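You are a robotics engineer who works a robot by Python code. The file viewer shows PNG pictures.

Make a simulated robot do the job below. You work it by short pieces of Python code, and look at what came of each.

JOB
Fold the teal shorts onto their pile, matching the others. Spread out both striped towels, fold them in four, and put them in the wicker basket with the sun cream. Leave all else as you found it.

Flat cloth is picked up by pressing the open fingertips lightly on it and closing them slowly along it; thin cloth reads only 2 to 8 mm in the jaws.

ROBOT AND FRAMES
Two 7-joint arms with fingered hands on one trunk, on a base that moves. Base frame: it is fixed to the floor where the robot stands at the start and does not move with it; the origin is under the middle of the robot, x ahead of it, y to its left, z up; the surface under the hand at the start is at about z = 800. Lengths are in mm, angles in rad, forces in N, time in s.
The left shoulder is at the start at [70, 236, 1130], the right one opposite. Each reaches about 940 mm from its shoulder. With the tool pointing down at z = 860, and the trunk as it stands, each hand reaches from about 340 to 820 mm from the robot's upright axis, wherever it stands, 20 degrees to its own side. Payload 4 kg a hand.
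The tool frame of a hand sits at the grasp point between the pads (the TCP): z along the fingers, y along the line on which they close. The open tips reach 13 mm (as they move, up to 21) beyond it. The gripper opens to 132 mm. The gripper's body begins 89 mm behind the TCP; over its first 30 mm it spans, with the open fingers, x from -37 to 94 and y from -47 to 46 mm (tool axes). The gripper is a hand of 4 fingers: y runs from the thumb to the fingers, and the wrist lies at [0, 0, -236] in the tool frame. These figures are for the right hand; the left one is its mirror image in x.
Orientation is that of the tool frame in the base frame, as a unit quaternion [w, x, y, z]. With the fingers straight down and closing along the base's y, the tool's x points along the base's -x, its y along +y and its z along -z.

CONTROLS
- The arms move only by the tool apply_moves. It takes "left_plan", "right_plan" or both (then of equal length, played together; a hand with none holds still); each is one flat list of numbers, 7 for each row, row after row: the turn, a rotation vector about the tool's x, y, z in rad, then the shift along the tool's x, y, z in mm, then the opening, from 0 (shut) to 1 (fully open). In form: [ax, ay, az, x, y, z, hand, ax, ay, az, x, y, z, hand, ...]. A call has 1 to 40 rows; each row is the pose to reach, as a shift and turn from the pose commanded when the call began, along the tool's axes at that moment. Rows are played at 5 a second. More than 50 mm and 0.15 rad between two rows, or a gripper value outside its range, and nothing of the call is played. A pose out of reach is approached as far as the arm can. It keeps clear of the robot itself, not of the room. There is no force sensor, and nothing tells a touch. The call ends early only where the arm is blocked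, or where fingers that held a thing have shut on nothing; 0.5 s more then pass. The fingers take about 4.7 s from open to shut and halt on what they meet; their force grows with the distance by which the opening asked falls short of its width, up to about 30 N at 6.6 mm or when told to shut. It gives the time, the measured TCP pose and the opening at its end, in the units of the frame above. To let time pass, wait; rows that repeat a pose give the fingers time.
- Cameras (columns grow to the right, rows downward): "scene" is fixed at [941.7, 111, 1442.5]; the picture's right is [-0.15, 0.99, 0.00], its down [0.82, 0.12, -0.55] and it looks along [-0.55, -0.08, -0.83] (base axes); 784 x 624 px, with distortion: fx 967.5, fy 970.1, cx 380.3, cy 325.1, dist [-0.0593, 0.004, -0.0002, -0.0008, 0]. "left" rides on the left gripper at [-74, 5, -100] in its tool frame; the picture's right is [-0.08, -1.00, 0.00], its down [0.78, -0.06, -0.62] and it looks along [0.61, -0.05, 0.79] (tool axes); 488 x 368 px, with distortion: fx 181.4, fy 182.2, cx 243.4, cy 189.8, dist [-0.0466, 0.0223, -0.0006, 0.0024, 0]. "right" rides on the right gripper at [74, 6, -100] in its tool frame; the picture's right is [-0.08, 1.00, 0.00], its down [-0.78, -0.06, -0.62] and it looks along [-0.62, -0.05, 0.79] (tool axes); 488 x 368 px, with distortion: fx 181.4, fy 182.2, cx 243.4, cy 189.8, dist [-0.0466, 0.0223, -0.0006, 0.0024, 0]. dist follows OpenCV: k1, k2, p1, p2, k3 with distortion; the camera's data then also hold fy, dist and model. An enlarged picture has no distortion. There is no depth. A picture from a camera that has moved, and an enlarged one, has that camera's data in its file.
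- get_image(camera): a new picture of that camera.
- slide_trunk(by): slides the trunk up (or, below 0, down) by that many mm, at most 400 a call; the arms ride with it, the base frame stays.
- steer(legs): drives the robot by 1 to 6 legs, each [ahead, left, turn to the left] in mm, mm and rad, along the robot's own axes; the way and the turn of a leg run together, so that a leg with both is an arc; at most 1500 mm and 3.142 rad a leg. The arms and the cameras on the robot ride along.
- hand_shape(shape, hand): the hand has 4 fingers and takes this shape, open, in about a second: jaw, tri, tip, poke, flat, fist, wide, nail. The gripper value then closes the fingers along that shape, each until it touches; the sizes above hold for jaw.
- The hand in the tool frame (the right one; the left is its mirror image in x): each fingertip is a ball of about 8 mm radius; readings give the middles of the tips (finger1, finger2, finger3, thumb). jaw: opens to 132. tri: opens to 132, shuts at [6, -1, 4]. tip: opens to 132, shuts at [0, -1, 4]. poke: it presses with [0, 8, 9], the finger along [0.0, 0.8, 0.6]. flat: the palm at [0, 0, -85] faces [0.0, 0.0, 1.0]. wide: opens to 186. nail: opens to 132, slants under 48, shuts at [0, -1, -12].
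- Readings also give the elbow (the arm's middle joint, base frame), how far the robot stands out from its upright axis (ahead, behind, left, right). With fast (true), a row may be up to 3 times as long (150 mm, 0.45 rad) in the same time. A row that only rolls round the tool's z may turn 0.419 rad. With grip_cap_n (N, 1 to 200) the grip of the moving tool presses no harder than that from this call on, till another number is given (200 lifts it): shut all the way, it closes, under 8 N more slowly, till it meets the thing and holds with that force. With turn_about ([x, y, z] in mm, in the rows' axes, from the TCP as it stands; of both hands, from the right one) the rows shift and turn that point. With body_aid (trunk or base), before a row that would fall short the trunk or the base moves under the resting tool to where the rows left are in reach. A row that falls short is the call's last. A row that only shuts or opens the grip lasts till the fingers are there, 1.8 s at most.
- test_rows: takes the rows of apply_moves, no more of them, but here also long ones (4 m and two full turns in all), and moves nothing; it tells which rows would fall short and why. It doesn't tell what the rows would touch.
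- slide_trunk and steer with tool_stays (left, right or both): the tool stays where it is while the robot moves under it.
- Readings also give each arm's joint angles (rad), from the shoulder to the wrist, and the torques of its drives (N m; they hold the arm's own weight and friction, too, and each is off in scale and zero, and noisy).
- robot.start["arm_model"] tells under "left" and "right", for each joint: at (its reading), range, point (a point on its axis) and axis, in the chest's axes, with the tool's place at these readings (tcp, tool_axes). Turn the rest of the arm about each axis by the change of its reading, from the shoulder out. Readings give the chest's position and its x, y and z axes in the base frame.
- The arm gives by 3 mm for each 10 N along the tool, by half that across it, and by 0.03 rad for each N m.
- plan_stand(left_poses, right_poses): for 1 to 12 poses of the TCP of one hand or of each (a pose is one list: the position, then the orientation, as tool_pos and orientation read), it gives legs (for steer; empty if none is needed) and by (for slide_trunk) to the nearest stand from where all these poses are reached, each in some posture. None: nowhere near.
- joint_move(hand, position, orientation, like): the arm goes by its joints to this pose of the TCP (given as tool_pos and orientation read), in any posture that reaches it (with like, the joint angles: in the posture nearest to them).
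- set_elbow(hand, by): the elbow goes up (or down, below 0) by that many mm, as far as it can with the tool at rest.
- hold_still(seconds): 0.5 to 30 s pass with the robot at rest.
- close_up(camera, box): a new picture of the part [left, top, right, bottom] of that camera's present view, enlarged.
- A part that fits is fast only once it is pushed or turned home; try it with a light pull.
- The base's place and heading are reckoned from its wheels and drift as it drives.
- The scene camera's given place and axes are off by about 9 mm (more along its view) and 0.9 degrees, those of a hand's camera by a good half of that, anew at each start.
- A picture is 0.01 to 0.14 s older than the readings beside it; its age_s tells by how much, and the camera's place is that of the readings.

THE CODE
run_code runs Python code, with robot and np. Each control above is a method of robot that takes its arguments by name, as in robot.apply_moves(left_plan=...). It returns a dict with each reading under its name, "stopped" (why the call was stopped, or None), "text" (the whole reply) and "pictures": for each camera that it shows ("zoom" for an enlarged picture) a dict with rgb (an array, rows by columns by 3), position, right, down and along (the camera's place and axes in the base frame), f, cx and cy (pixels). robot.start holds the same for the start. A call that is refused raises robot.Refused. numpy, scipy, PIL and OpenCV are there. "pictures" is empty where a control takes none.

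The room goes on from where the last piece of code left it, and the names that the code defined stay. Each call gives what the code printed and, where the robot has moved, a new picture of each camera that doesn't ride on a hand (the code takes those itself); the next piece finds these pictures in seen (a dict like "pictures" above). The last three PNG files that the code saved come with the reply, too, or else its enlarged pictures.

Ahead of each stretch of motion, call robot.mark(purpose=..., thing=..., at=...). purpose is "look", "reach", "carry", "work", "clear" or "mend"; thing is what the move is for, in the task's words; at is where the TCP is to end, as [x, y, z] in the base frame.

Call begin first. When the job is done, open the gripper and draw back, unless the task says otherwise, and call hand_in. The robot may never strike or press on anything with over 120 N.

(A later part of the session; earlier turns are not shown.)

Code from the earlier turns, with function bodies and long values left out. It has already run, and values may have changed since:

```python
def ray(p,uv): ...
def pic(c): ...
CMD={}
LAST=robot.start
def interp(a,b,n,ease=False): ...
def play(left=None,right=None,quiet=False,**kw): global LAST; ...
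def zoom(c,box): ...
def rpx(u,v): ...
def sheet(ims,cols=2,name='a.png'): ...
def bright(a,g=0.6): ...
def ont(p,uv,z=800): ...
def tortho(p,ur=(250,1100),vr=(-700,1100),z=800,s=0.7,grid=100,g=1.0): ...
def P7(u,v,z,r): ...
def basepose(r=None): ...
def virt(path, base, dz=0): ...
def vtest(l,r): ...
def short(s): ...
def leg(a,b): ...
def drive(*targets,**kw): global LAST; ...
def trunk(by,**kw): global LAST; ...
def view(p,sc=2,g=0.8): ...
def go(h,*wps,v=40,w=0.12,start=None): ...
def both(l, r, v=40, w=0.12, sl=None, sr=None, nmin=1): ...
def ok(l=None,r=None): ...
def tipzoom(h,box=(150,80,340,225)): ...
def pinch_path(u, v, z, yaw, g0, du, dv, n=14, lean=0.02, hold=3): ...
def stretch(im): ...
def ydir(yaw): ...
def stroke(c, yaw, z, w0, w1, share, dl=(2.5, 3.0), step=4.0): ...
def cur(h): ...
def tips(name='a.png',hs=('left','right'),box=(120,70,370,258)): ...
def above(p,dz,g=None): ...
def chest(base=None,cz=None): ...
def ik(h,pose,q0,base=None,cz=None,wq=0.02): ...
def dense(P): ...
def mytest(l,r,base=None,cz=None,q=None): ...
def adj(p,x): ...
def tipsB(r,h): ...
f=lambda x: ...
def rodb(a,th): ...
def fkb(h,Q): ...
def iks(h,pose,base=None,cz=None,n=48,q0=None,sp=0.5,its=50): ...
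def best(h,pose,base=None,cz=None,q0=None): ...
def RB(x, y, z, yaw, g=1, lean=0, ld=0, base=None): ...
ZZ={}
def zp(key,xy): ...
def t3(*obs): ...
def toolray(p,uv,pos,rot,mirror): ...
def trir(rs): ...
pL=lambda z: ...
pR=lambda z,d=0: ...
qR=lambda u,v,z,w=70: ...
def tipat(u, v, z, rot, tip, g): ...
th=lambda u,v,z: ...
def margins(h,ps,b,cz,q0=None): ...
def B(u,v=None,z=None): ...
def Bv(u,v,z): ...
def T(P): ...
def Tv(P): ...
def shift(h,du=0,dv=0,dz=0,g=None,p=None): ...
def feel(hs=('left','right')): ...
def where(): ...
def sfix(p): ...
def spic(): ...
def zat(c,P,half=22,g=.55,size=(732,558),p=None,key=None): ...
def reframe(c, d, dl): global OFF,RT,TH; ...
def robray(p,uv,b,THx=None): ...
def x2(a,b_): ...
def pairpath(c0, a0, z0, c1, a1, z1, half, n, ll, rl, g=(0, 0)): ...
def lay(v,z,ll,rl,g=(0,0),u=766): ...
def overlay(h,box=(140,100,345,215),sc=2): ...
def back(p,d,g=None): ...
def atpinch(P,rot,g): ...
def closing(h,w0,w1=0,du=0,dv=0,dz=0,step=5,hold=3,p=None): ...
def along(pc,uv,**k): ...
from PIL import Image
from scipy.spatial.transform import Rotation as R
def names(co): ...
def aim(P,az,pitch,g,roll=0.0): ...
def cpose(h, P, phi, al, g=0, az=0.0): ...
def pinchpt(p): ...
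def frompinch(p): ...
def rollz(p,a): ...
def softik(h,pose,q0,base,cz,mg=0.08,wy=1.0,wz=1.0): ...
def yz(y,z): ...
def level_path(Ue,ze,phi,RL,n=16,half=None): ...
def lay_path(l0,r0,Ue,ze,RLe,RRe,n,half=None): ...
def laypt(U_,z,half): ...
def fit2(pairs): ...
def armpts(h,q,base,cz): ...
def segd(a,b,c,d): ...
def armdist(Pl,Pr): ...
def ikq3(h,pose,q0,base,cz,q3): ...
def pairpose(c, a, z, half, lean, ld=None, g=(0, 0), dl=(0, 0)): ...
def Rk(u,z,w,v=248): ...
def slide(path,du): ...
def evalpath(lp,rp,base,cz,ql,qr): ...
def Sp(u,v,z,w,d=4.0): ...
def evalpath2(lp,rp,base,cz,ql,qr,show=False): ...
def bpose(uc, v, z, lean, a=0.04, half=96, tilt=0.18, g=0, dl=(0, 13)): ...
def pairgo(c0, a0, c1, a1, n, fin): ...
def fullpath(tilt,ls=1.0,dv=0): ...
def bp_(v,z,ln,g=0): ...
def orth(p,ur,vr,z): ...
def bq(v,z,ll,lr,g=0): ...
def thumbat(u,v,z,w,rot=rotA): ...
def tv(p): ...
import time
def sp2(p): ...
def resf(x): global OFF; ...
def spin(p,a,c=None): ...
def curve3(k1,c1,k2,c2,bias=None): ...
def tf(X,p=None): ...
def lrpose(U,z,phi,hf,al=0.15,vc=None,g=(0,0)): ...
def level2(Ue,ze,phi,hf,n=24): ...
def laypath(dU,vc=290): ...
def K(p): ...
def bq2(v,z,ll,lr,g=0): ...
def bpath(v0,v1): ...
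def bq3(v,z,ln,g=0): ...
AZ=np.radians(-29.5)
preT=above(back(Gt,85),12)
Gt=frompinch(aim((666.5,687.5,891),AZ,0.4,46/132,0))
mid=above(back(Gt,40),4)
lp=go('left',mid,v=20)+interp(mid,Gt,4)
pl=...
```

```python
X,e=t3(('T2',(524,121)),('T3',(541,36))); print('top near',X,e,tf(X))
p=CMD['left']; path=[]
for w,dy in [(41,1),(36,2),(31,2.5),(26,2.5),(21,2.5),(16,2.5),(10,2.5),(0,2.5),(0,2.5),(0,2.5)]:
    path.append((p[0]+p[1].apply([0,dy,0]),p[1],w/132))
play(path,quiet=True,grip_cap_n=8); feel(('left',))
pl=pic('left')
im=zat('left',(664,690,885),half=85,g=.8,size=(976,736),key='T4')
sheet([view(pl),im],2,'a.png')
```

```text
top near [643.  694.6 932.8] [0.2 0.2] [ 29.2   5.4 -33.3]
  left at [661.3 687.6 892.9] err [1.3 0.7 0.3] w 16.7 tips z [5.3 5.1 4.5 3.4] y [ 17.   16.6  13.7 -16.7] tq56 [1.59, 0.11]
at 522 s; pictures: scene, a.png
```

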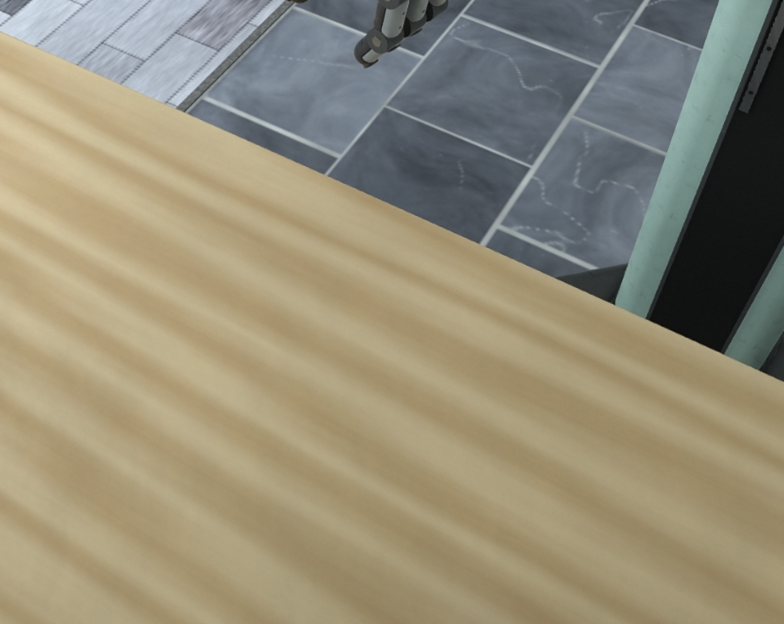

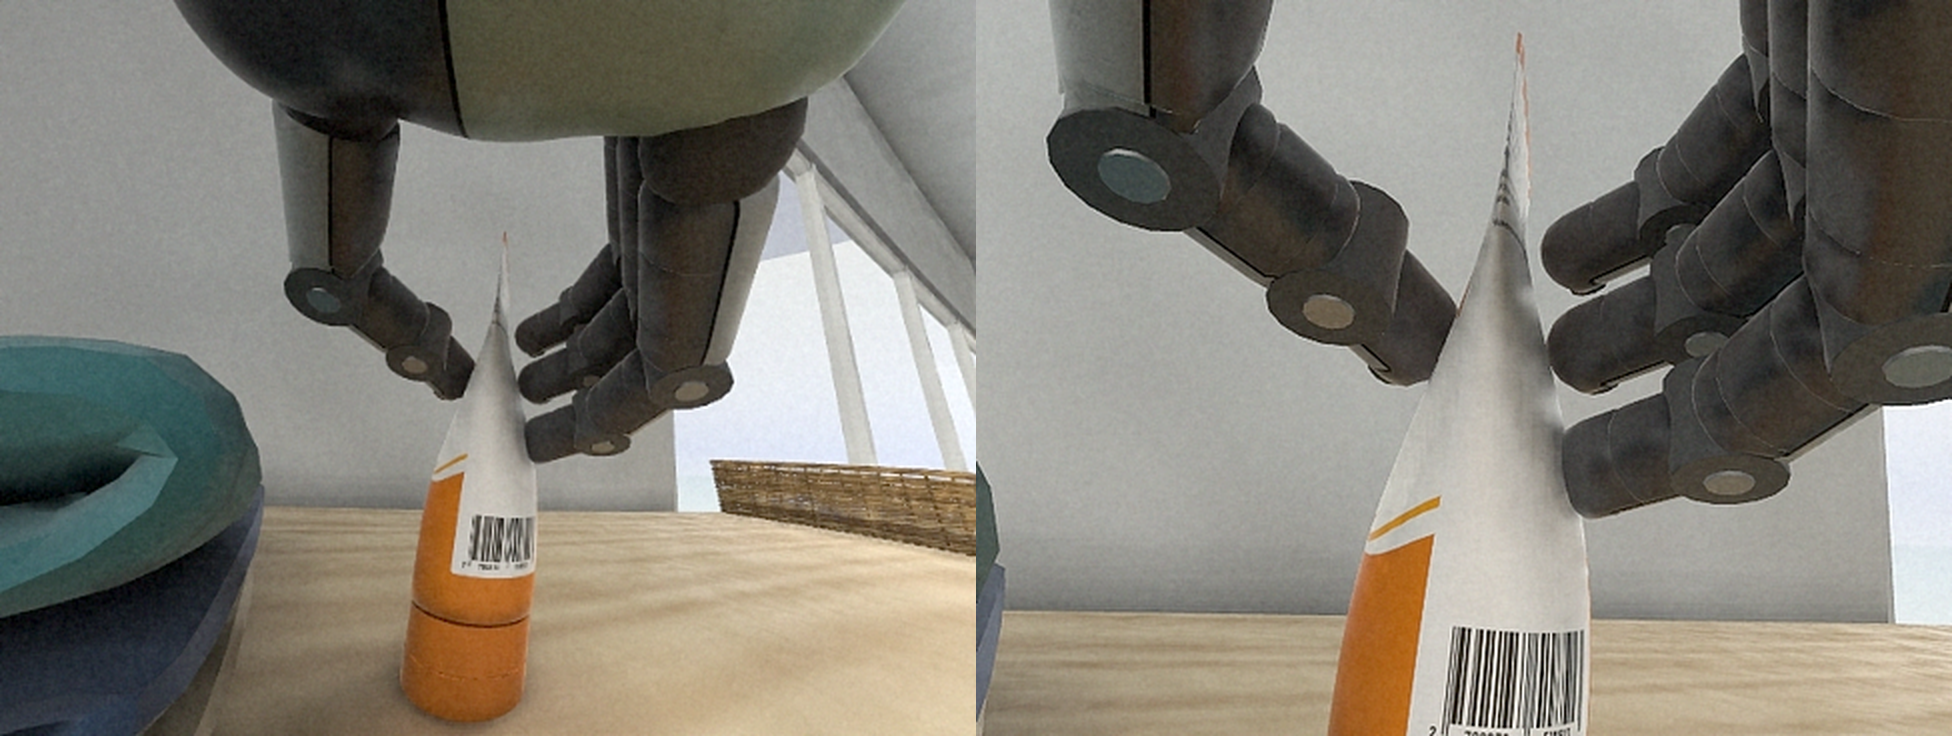

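```python
def toolray(p,xy,x):
    o=CMD['left'][1].inv().apply(np.array(p['position'])-np.array(LAST['left_tool_pos'])); d=CMD['left'][1].inv().apply(ray(p,rpx(*xy))[0]); return np.round(o+d*(x-o[0])/d[0]-[0,4,0],1)
print('thumb',[toolray(pl,xy,-10) for xy in [(285,290),(322,298),(273,110),(388,362),(430,385)]])
print('finger',[toolray(pl,xy,-33) for xy in [(733,378),(688,388),(778,180),(628,442),(806,110)]])
def tubepose(u,v,z,pitch,lean,g=0,az=0.03):
    p=aim((u,v,z),az,pitch,g,0); p=(p[0],R.from_rotvec(Bv(np.cos(az),np.sin(az),0)*lean)*p[1],g); return frompinch(p)
b4=np.array([262,-150,-0.35]); cz=LAST['chest position'][2]
tr2=tubepose(800,-160,1060,0.65,0.0,0,-0.15)
vl=virt([tr2],b4,0)[0]; print(np.round(T(vl[0])))
l0=CMD['left']
lift=[above(l0,d) for d in (4,12,26,45,68)]
lp=lift+interp(above(l0,68),vl,9,True)
pth=interp(tr2,tubepose(885,-140,960,1.72,0.2),10)+[tubepose(885,-138,900,1.72,0.28),tubepose(885,-137,843,1.72,0.28)]
q=np.array(LAST['left_joint angles']); qr=np.array(LAST['right_joint angles'])
allp=lp+virt(pth,basepose()) if False else None
for p in lp:
    q,pa,ea,aa=softik('left',p,q,basepose(),cz,mg=0.05,wy=30,wz=30)
print(np.round(q,2),ea,aa)
for p in pth:
    q,pa,ea,aa=softik('left',p,q,b4,cz,mg=0.05,wy=30,wz=30); print(np.round(q,2),round(ea,1),round(aa,2))
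print(short(vtest(lp+virt(pth,b4),None)))
```

```text
thumb [array([-10. , -52.6, -41.1]), array([-10. , -43.8, -38.9]), array([-10. , -36.6, -80.7]), array([-10. , -32.5, -13.2]), array([-10. , -21. ,  -1.8])]
finger [array([-33. ,  45.9, -46.7]), array([-33. ,  39.2, -42.5]), array([-33. ,  31.7, -83.1]), array([-33. ,  35.1, -17.2]), array([-33. ,  30.2, -89.6])]
[ 501.  624. 1063.]
[ 0.98  0.91 -1.63  2.42  0.31 -1.68 -0.16] 1.9854951361591673e-06 3.5473037818965445e-05
[ 0.78  0.85 -1.41  2.37  0.6  -1.72 -0.56] 0.0 0.0
[ 0.66  0.76 -1.23  2.3   0.77 -1.8  -0.86] 0.0 0.0
[ 0.6   0.67 -1.1   2.21  0.86 -1.89 -1.06] 0.0 0.0
[ 0.49  0.56 -0.88  2.13  0.76 -1.96 -1.15] 0.0 0.0
[ 0.26  0.22 -0.36  2.07  0.   -1.96 -0.92] 0.6 0.02
[ 0.27  0.19 -0.32  2.    0.   -1.96 -0.96] 2.4 0.09
[ 0.29  0.16 -0.29  1.93  0.   -1.96 -0.98] 4.2 0.15
[ 0.32  0.14 -0.26  1.86  0.   -1.96 -1.01] 6.2 0.21
[ 0.35  0.12 -0.24  1.77  0.   -1.96 -1.03] 8.3 0.27
[ 0.39  0.1  -0.22  1.68  0.   -1.96 -1.04] 10.7 0.33
[ 0.48  0.09 -0.27  1.39  0.   -1.96 -1.  ] 7.6 0.16
[ 0.56  0.04 -0.24  1.09  0.   -1.9  -1.01] 0.0 0.0
left hand would fall short: row 20, 21, 22, 23, 24, 25, 26 (row 20: joint 6 at its end (1 is at the shoulder); short by 4.0 mm and 0.035 rad
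at 522 s; pictures: scene
```

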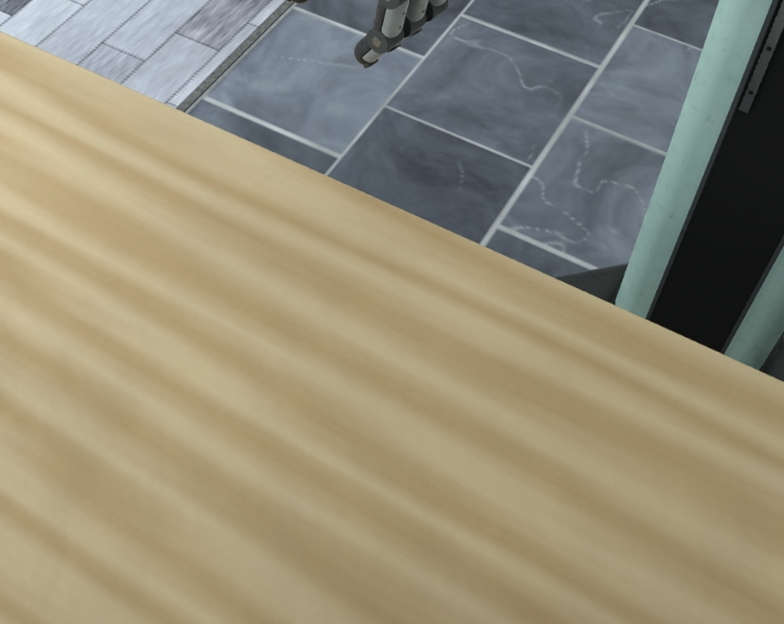

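```python
def plan_t(b4,u,v,z,pitch,az):
    tr2=tubepose(u,v,z,pitch,0.0,0,az); vl=virt([tr2],b4,0)[0]
    lp=lift+interp(above(l0,68),vl,11,True)
    pth=interp(tr2,tubepose(885,-140,960,1.72,0.2),9)+[tubepose(885,-138,900,1.72,0.28),tubepose(885,-137,843,1.72,0.28)]
    q=np.array(LAST['left_joint angles']); rg=np.array(robot.start['arm_model']['left']['range']); m=9; e=0
    for p,b in [(p,basepose()) for p in lp]+[(p,b4) for p in pth]:
        q,pa,ea,aa=softik('left',p,q,b,cz,mg=0.05,wy=30,wz=30); m=min(m,np.minimum(q-rg[:,0],rg[:,1]-q).min()); e=max(e,aa)
    return lp,pth,round(m,2),round(e,2),np.round(q,2),np.round(T(vl[0]))
for b4 in [(262,-150,-0.35),(262,-230,-0.25)]:
    for u,v,z,pitch,az in [(870,-170,1040,1.2,-0.8),(870,-170,1040,1.4,-0.6),(880,-160,1030,1.5,-0.4)]:
        o=plan_t(np.array(b4),u,v,z,pitch,az); print(b4,(u,v,z,pitch,az),o[2:],short(vtest(o[0]+virt(o[1],np.array(b4)),None)))
```

```text
(262, -150, -0.35) (870, -170, 1040, 1.2, -0.8) (np.float64(0.05), 0.0, array([ 1.39,  0.08, -2.24,  0.69, -1.3 ,  0.39,  1.06]), array([ 573.,  641., 1045.])) OK
(262, -150, -0.35) (870, -170, 1040, 1.4, -0.6) (np.float64(0.05), 0.0, array([ 1.39,  0.08, -2.24,  0.69, -1.3 ,  0.39,  1.06]), array([ 573.,  641., 1045.])) OK
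(262, -150, -0.35) (880, -160, 1030, 1.5, -0.4) (np.float64(0.05), 0.0, array([ 1.39,  0.08, -2.24,  0.69, -1.3 ,  0.39,  1.06]), array([ 580.,  654., 1035.])) OK
(262, -230, -0.25) (870, -170, 1040, 1.2, -0.8) (np.float64(0.05), 0.0, array([ 1.4 ,  0.14, -2.21,  0.76, -1.29,  0.31,  0.98]), array([ 569.,  660., 1045.])) OK
(262, -230, -0.25) (870, -170, 1040, 1.4, -0.6) (np.float64(0.05), 0.0, array([ 1.4 ,  0.14, -2.21,  0.76, -1.29,  0.31,  0.98]), array([ 570.,  660., 1045.])) OK
(262, -230, -0.25) (880, -160, 1030, 1.5, -0.4) (np.float64(0.05), 0.0, array([ 1.4 ,  0.14, -2.21,  0.76, -1.29,  0.31,  0.98]), array([ 577.,  672., 1035.])) OK
at 522 s; pictures: scene
```

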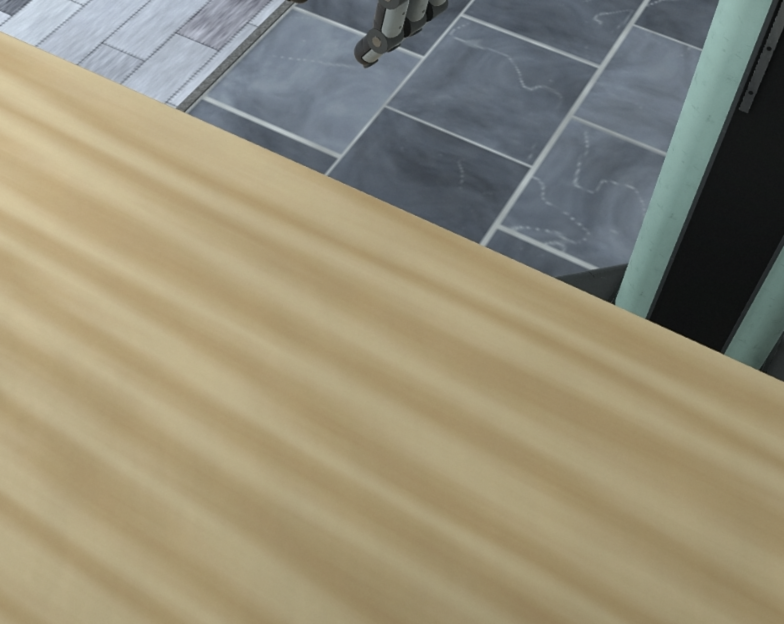

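```python
b4=np.array([262,-165,-0.35]); lp,pth=plan_t(b4,870,-170,1040,1.4,-0.6)[:2]
robot.mark(purpose='carry',thing='sun cream, to the wicker basket',at=[float(x) for x in pth[-1][0]])
play(lp[:4],quiet=True); feel(('left',))
pl2=pic('left'); sheet([view(pl),view(pl2)],2,'a.png')
```

```text
left at [661.3 687.6 937.9] err [ 0.5  0.6 -0. ] w 15.1 tips z [5.3 5.1 4.9 3.4] y [ 17.   16.6  13.4 -16.7] tq56 [2.05, 0.31]
at 523 s; pictures: scene, a.png
```

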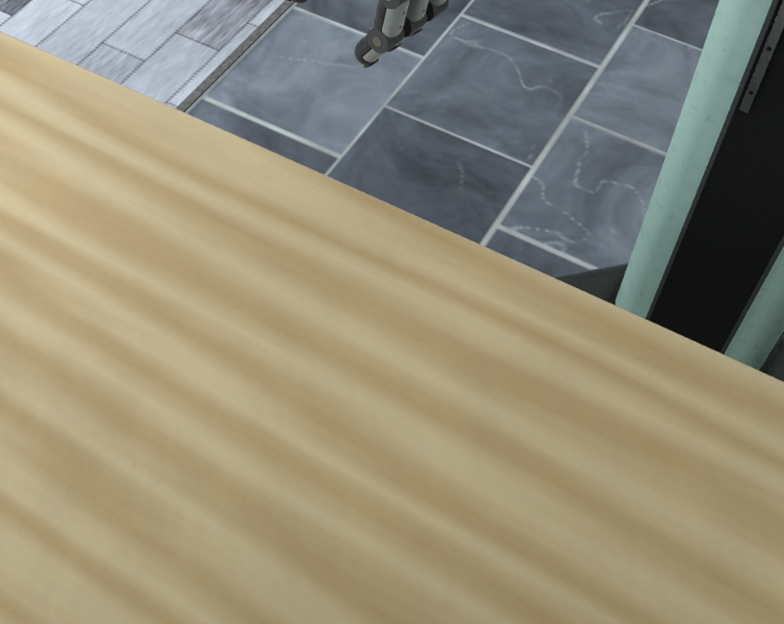

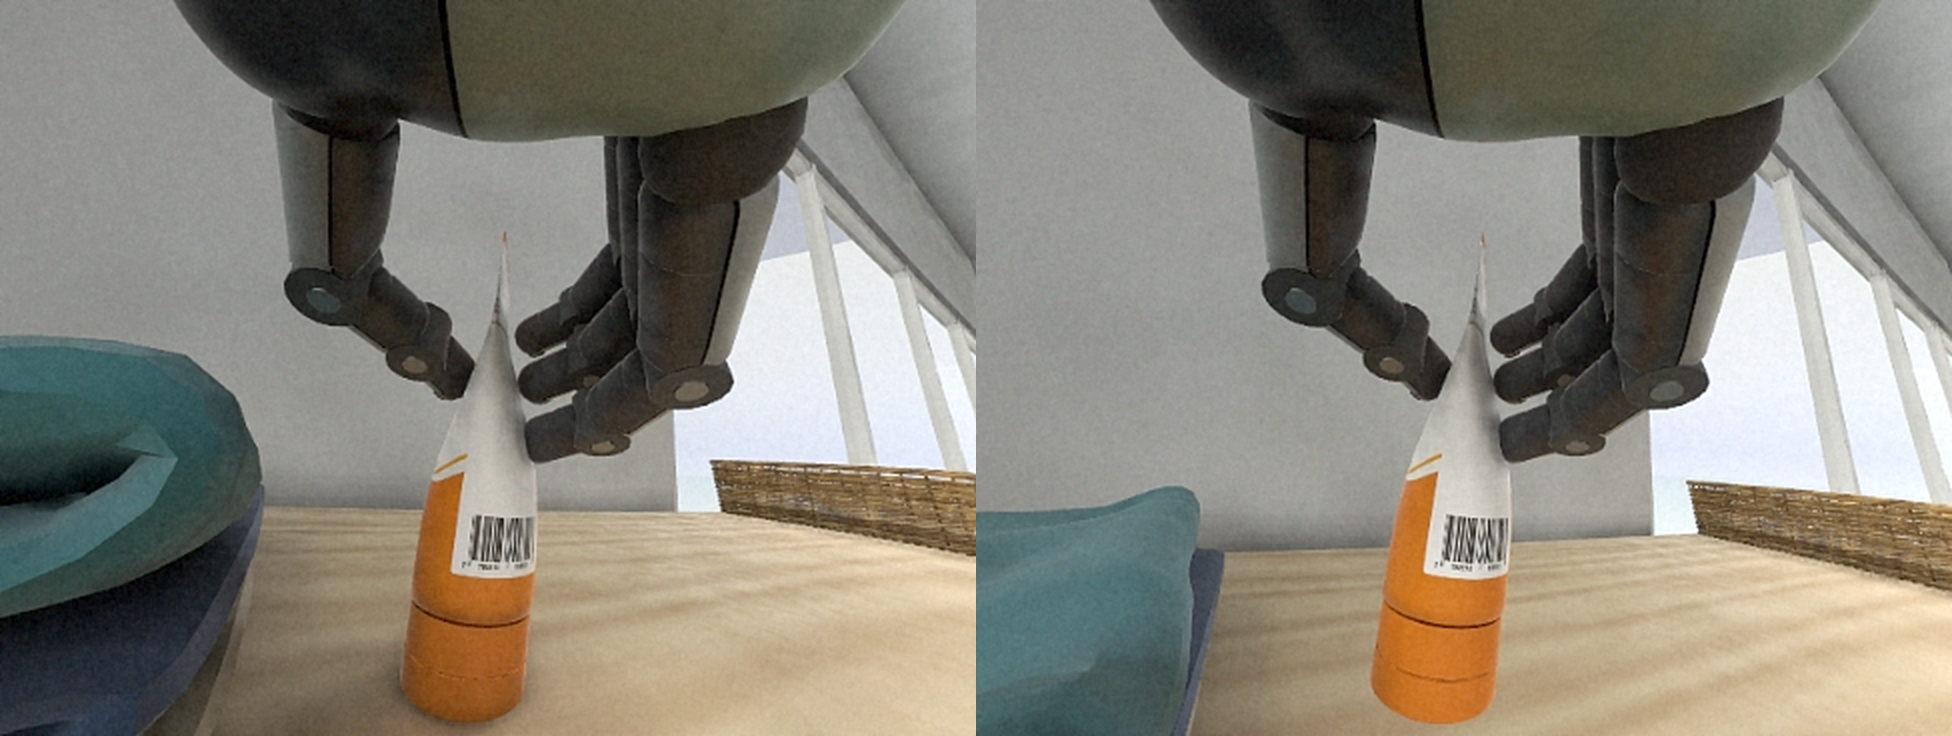

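```python
play(lp[4:],quiet=True); time.sleep(1); feel(('left',)); where()
pl3=pic('left'); sheet([view(pl2),view(pl3)],2,'a.png')
```

```text
left at [ 568.1  655.  1044.9] err [1.6 0.3 0.2] w 15.1 tips z [5.3 5.1 4.9 3.4] y [ 17.   16.6  13.4 -16.7] tq56 [0.45, -0.13]
left [ 569.7  655.2 1045.1] w 15.1 z axis [ 0.17 -0.04 -0.98] y axis [-0.23 -0.97  0.  ]
right [ 396.1  185.6 1060.2] w 58.0 z axis [ 0.1  -0.   -0.99] y axis [0.09 1.   0.01]
at 526 s; pictures: scene, a.png
```

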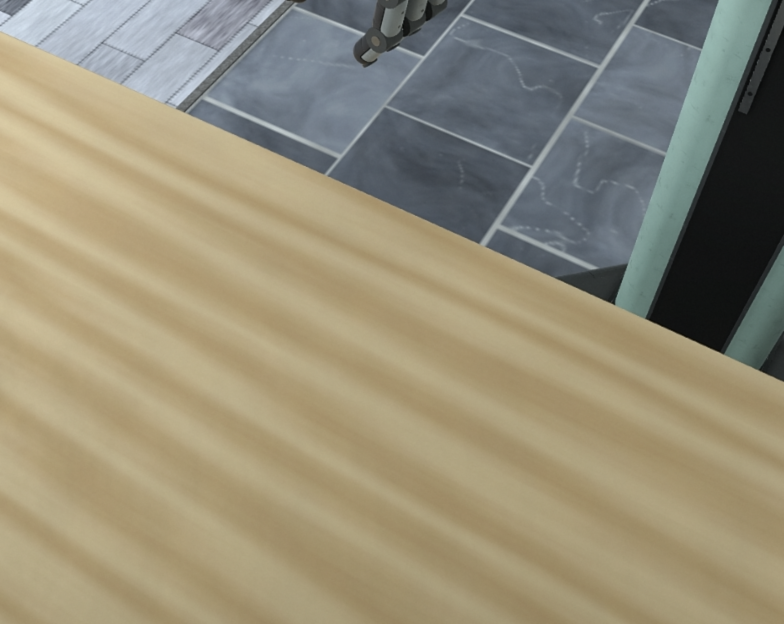

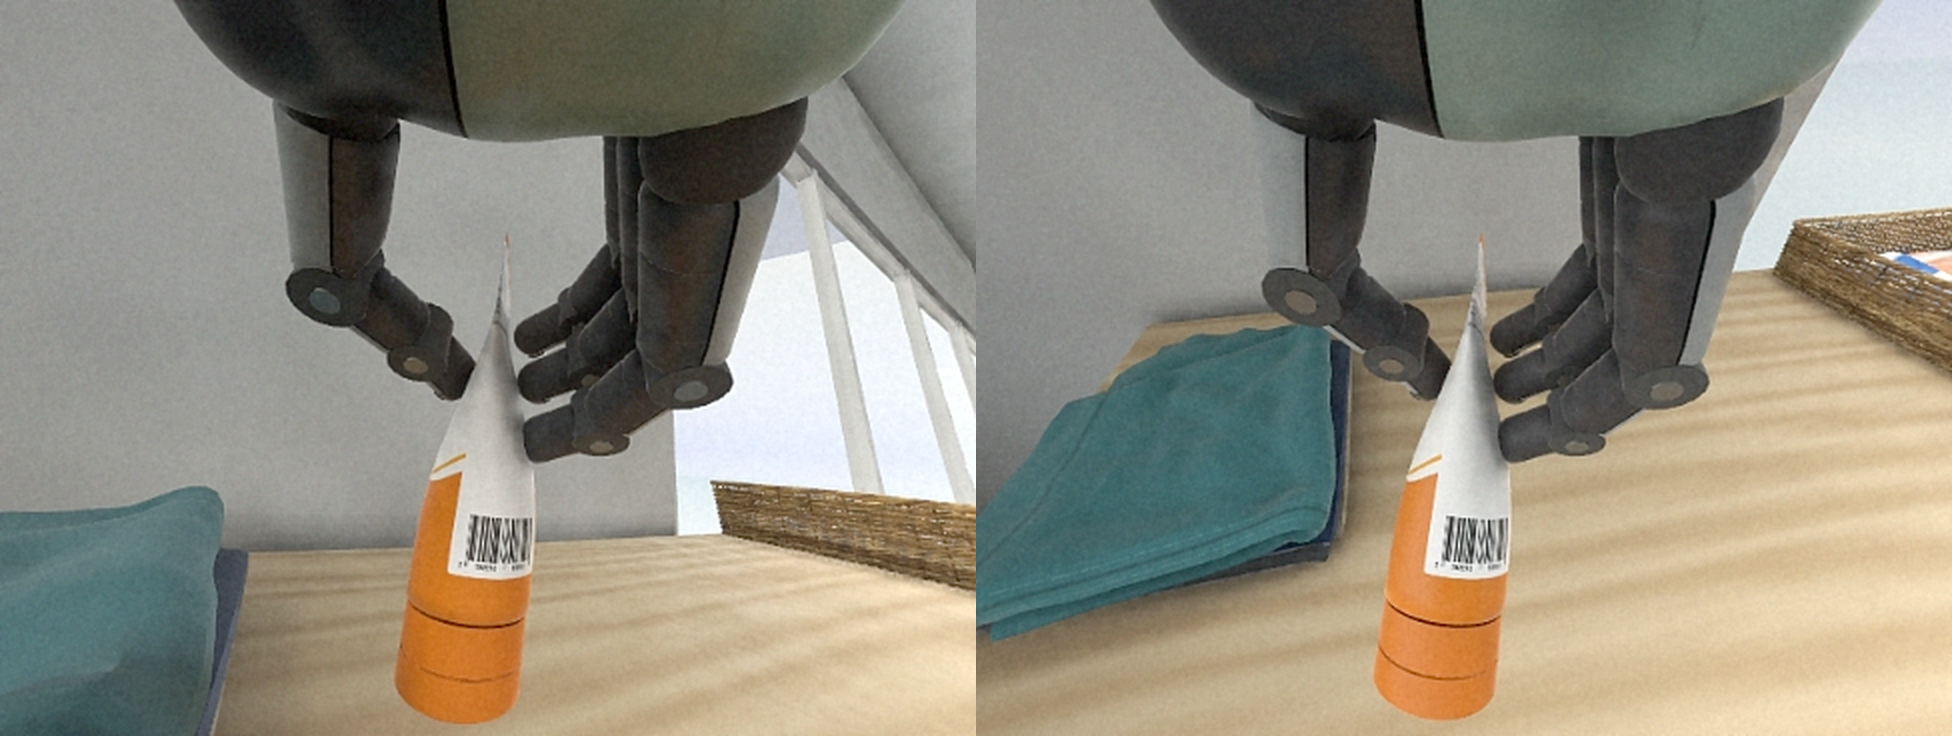

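```python
drive(tuple(b4)); time.sleep(1); where()
pl=pic('left'); pr=pic('right')
sheet([view(pl),view(pr)],2,'a.png')
sheet([tortho([pl],(660,1100),(-400,40),zz,2,20) for zz in (812,897)],2,'b.png')
```

```text
base [ 249.752 -176.528   -0.34 ] stopped None
left [ 863.9 -170.4 1044.6] w 15.1 z axis [ 0.14 -0.09 -0.99] y axis [-0.55 -0.83 -0.  ]
right [ 541.1 -552.6 1059.8] w 58.0 z axis [ 0.1  -0.03 -0.99] y axis [0.42 0.91 0.01]
at 530 s; pictures: scene, a.png, b.png
```

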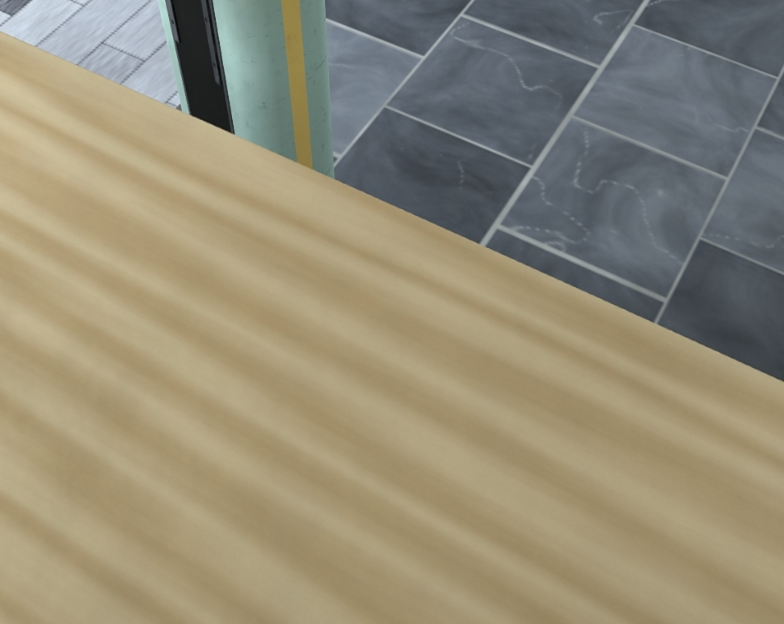

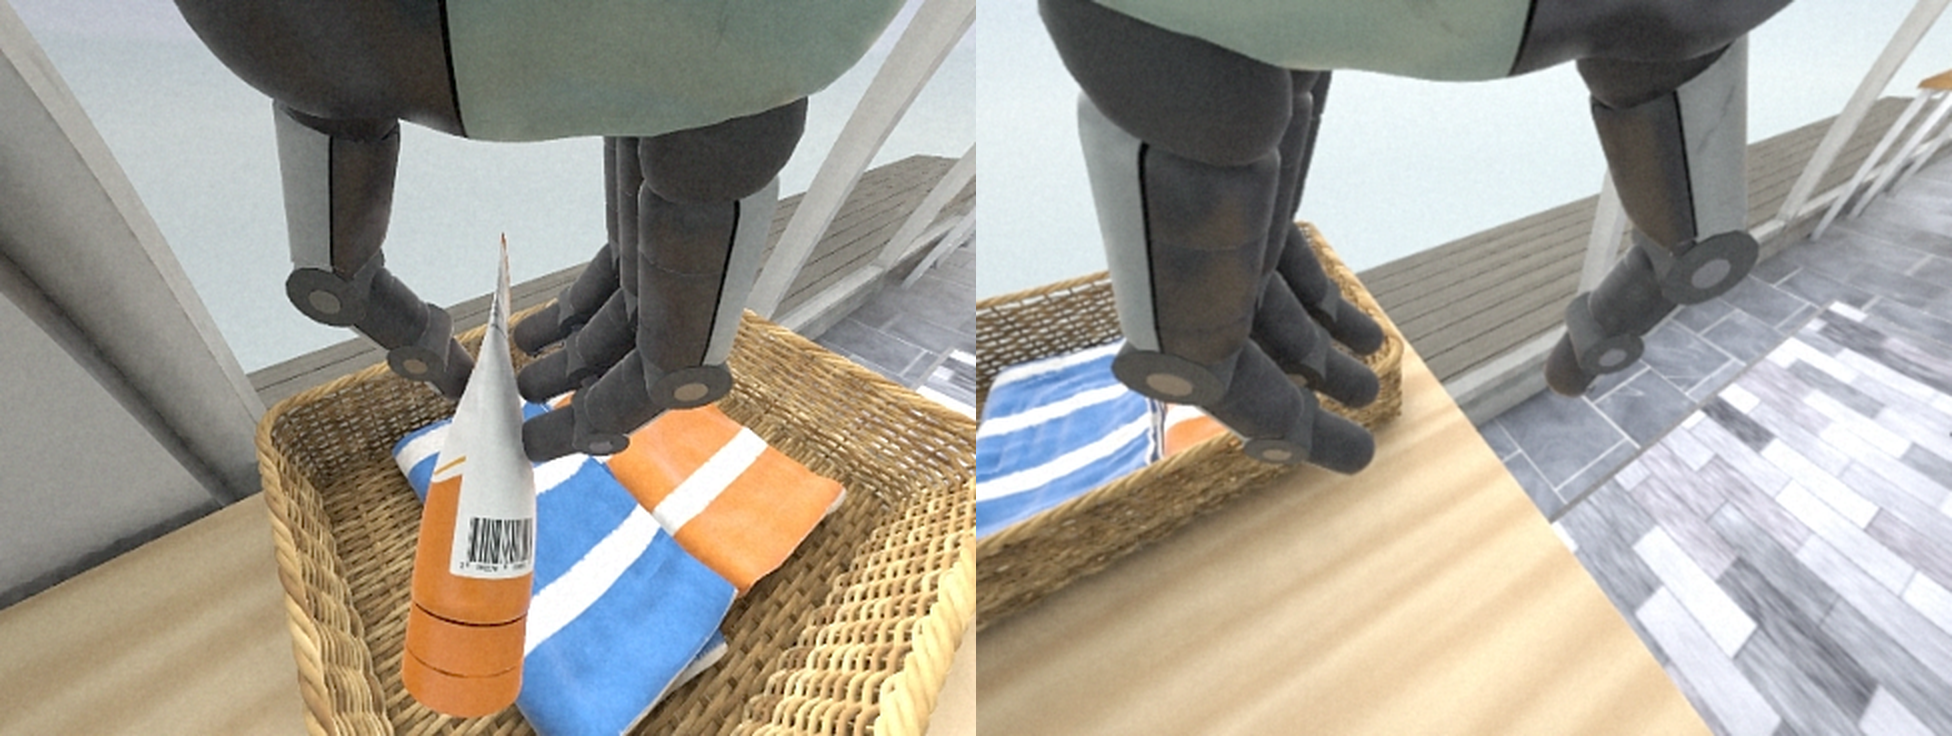

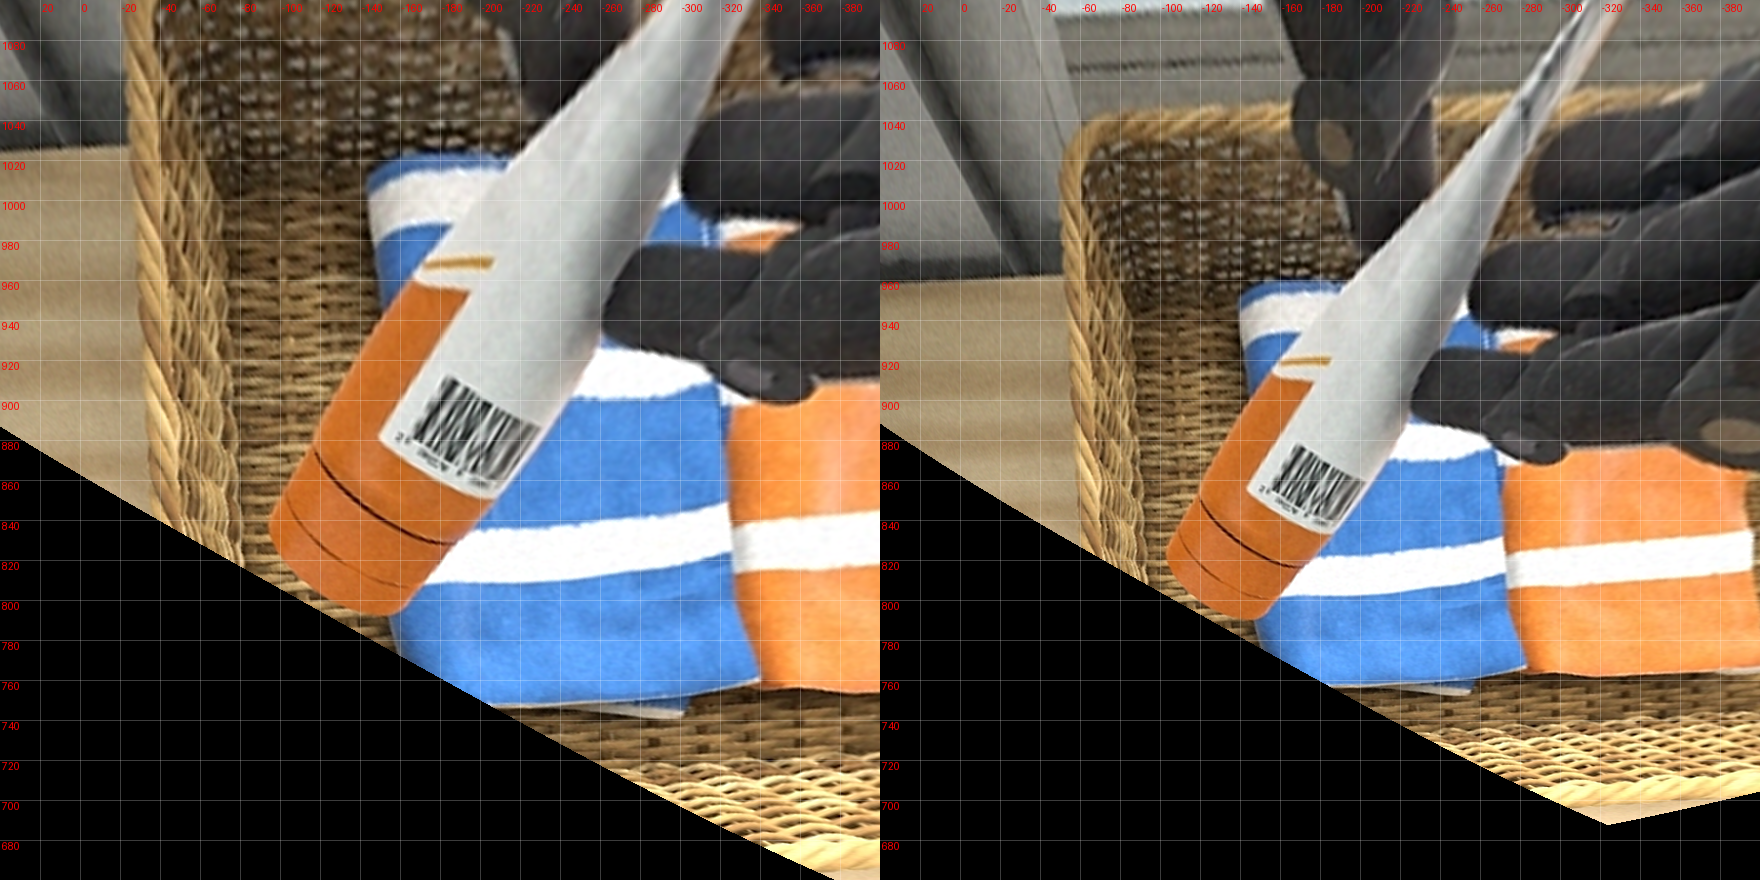

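```python
AT=0.05
p1=tubepose(892,-127,945,1.72,0.24,0,AT); p2=tubepose(892,-124,843,1.72,0.27,0,AT)
lp=interp(CMD['left'],p1,9,True)
print(short(vtest(lp+interp(p1,p2,5),None)))
if ok(lp+interp(p1,p2,5),None):
    play(lp,quiet=True); time.sleep(0.5); where()
    pl=pic('left')
    sheet([view(pl),tortho([pl],(700,1068),(-360,128),812,2,20)],2,'a.png')
```

```text
OK
left [ 893.1 -128.5  949.9] w 15.1 z axis [-0.16  0.23 -0.96] y axis [ 0.05 -0.97 -0.24]
right [ 540.9 -552.6 1059.9] w 58.0 z axis [ 0.1  -0.03 -0.99] y axis [0.42 0.91 0.01]
at 533 s; pictures: scene, a.png
```

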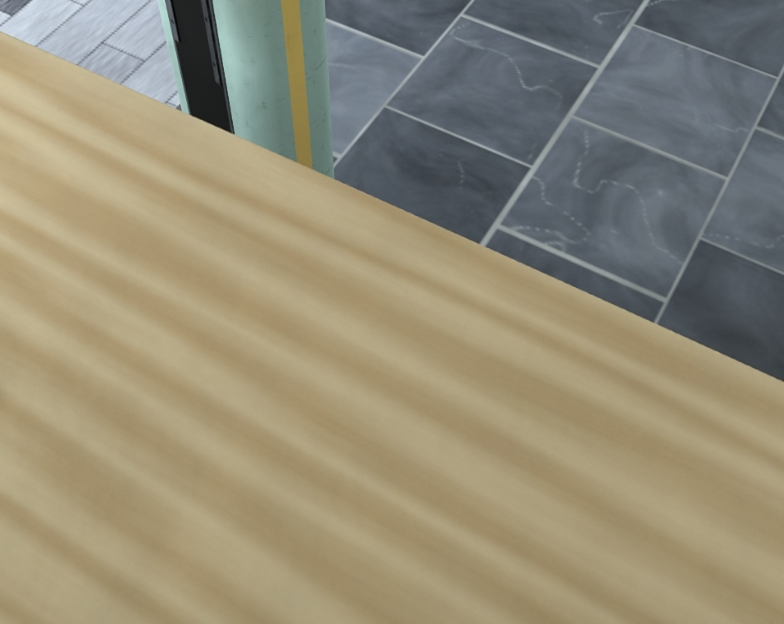

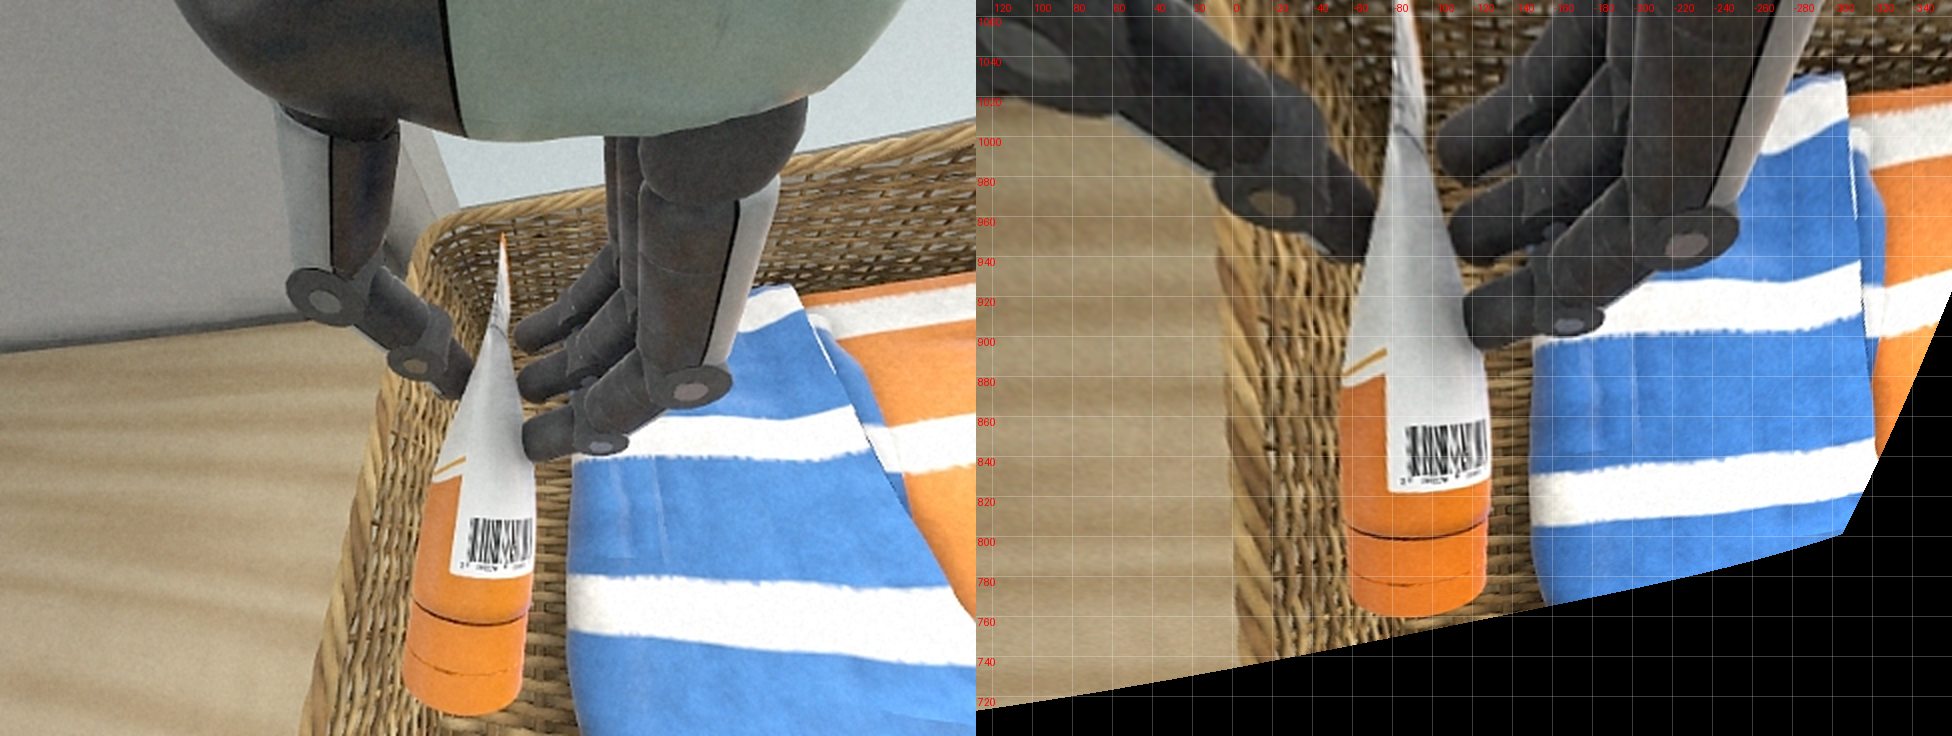

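```python
print('rim',[ont(pl,rpx(*xy),900)[0] for xy in [(380,445),(352,445),(345,600),(320,600)]])
p2=tubepose(892,-124,846,1.72,0.27,0,AT)
lp=[interp(p1,p2,100)[i-1] for i in (18,40,60,76,88,96,100)]
play(lp,quiet=True); time.sleep(0.5); feel(('left',))
pl=pic('left'); z=zoom('left',[170,0,340,128])
sheet([view(pl),Image.fromarray(bright(z['rgb'],.7)).rotate(180).resize((976,736),Image.LANCZOS)],2,'a.png')
```

```text
rim [array([875. , -63.9, 900. ]), array([874.1, -48.2, 900. ]), array([811.3, -66.7, 900. ]), array([809.5, -55.1, 900. ])]
  left at [ 892.8 -125.3  850.8] err [0.2 0.3 0.1] w 15.0 tips z [5.  5.1 3.7 3.4] y [ 15.8  16.6  13.8 -16.7] tq56 [-0.6, -0.08]
at 535 s; pictures: scene, a.png
```

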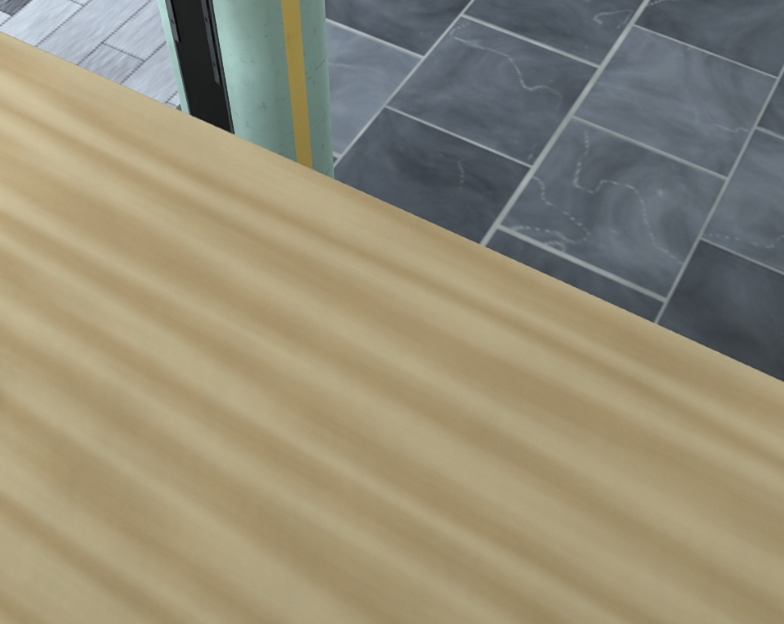

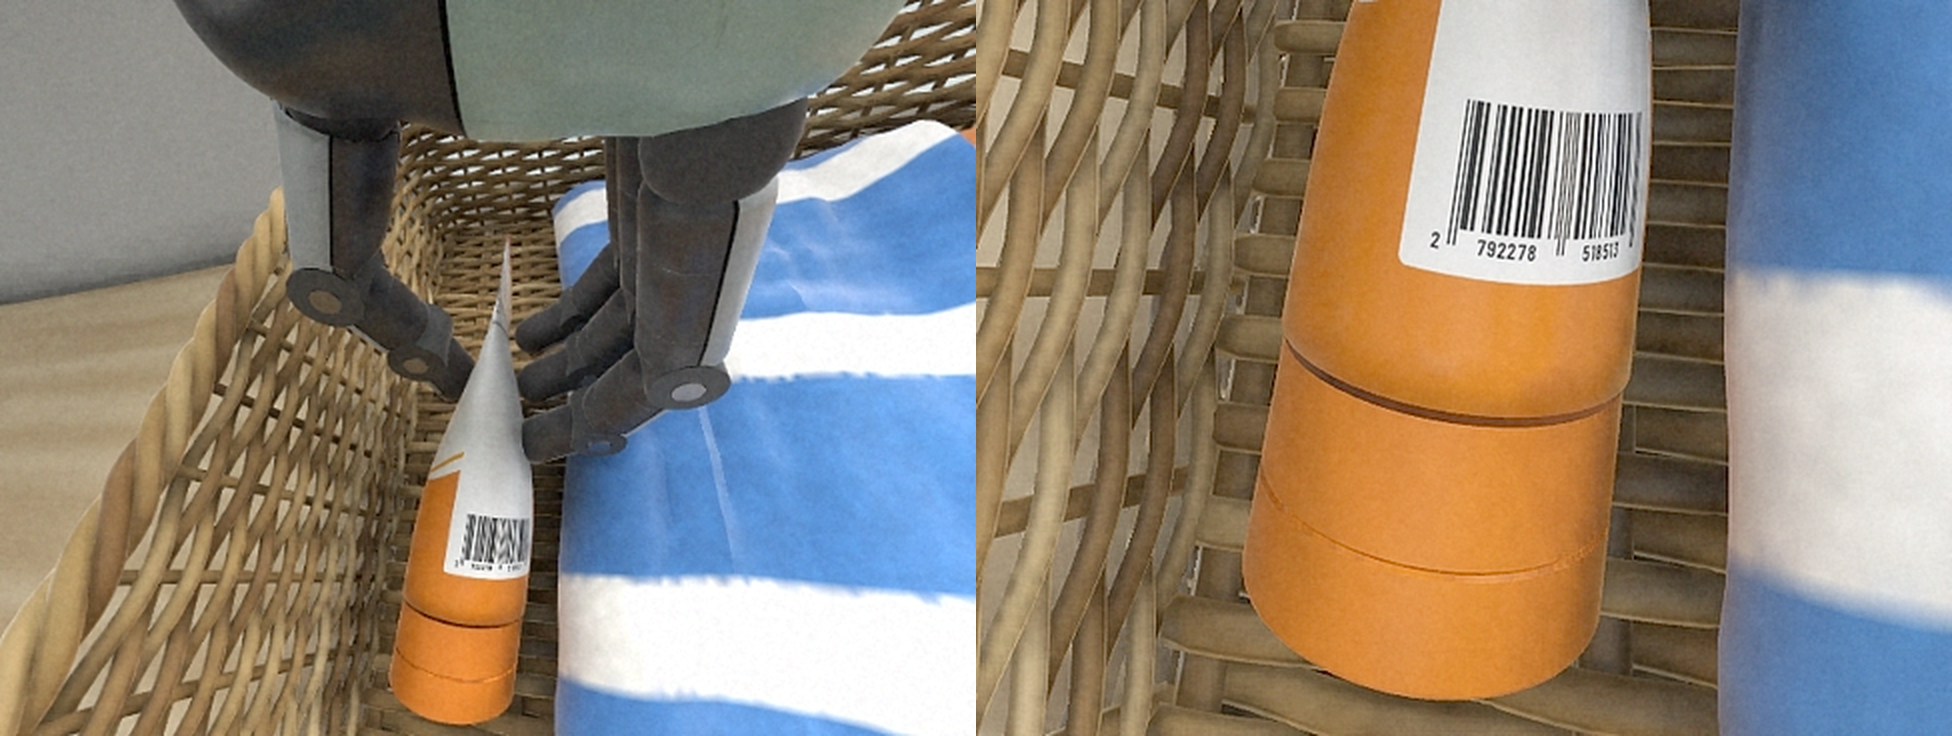

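```python
robot.mark(purpose='clear',thing='sun cream',at=[float(x) for x in B(880,-150,1000)])
p=CMD['left']; path=[]
for w,dz_ in [(14,-2),(18,-3),(22,-3),(26,-2),(30,0),(34,2),(36,5)]:
    path.append((p[0]+Bv(0,0,dz_),p[1],w/132))
play(path,quiet=True); time.sleep(1.5); feel(('left',))
pl=pic('left'); view(pl).save('a.png')
```

```text
left at [ 892.8 -125.3  855.8] err [0.4 1.  0.2] w 33.8 tips z [5.  6.  6.6 4.2] y [ 24.8  26.9  25.3 -26.9] tq56 [-0.55, 0.08]
at 538 s; pictures: scene, a.png
```

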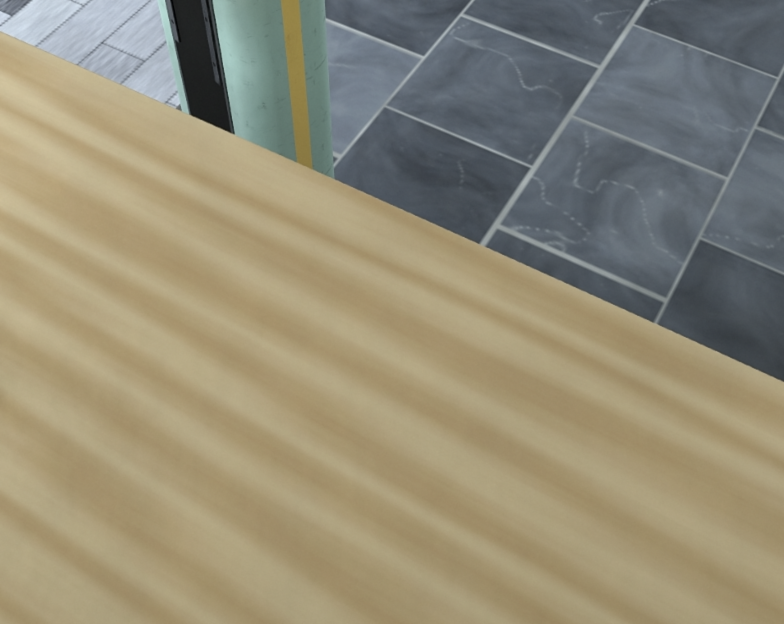

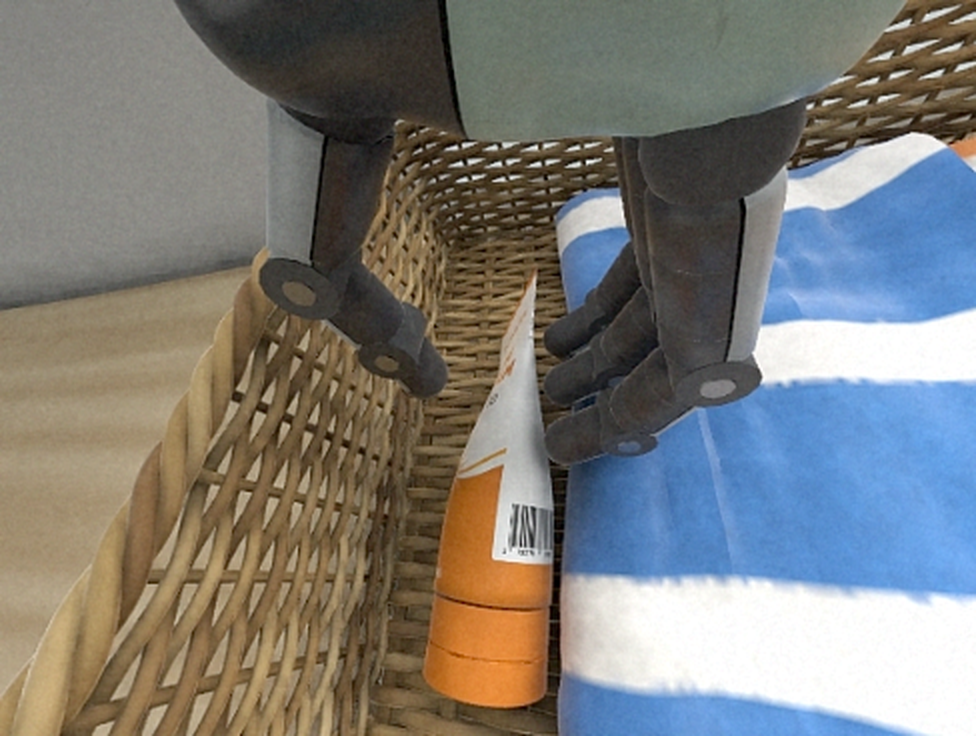

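```python
p=CMD['left']
path=[(p[0]+Bv(0,-dv,dz_),p[1],p[2]) for dv,dz_ in [(0,6),(2,16),(5,32),(10,54)]]
up=tubepose(820,-230,1040,1.45,0.05,70/132,0.0)
path+=interp(path[-1],up,7,True)
if ok(path,None):
    play(path,quiet=True); time.sleep(2); where()
    pl=pic('left')
    sheet([view(pl),tortho([pl],(690,1070),(-540,-30),820,1.9,50)],2,'a.png')
```

```text
left [ 819.  -228.9 1045.3] w 69.5 z axis [ 0.12  0.05 -0.99] y axis [-0.   -1.   -0.05]
right [ 541.3 -552.9 1059.8] w 58.0 z axis [ 0.1  -0.03 -0.99] y axis [0.42 0.91 0.01]
at 541 s; pictures: scene, a.png
```

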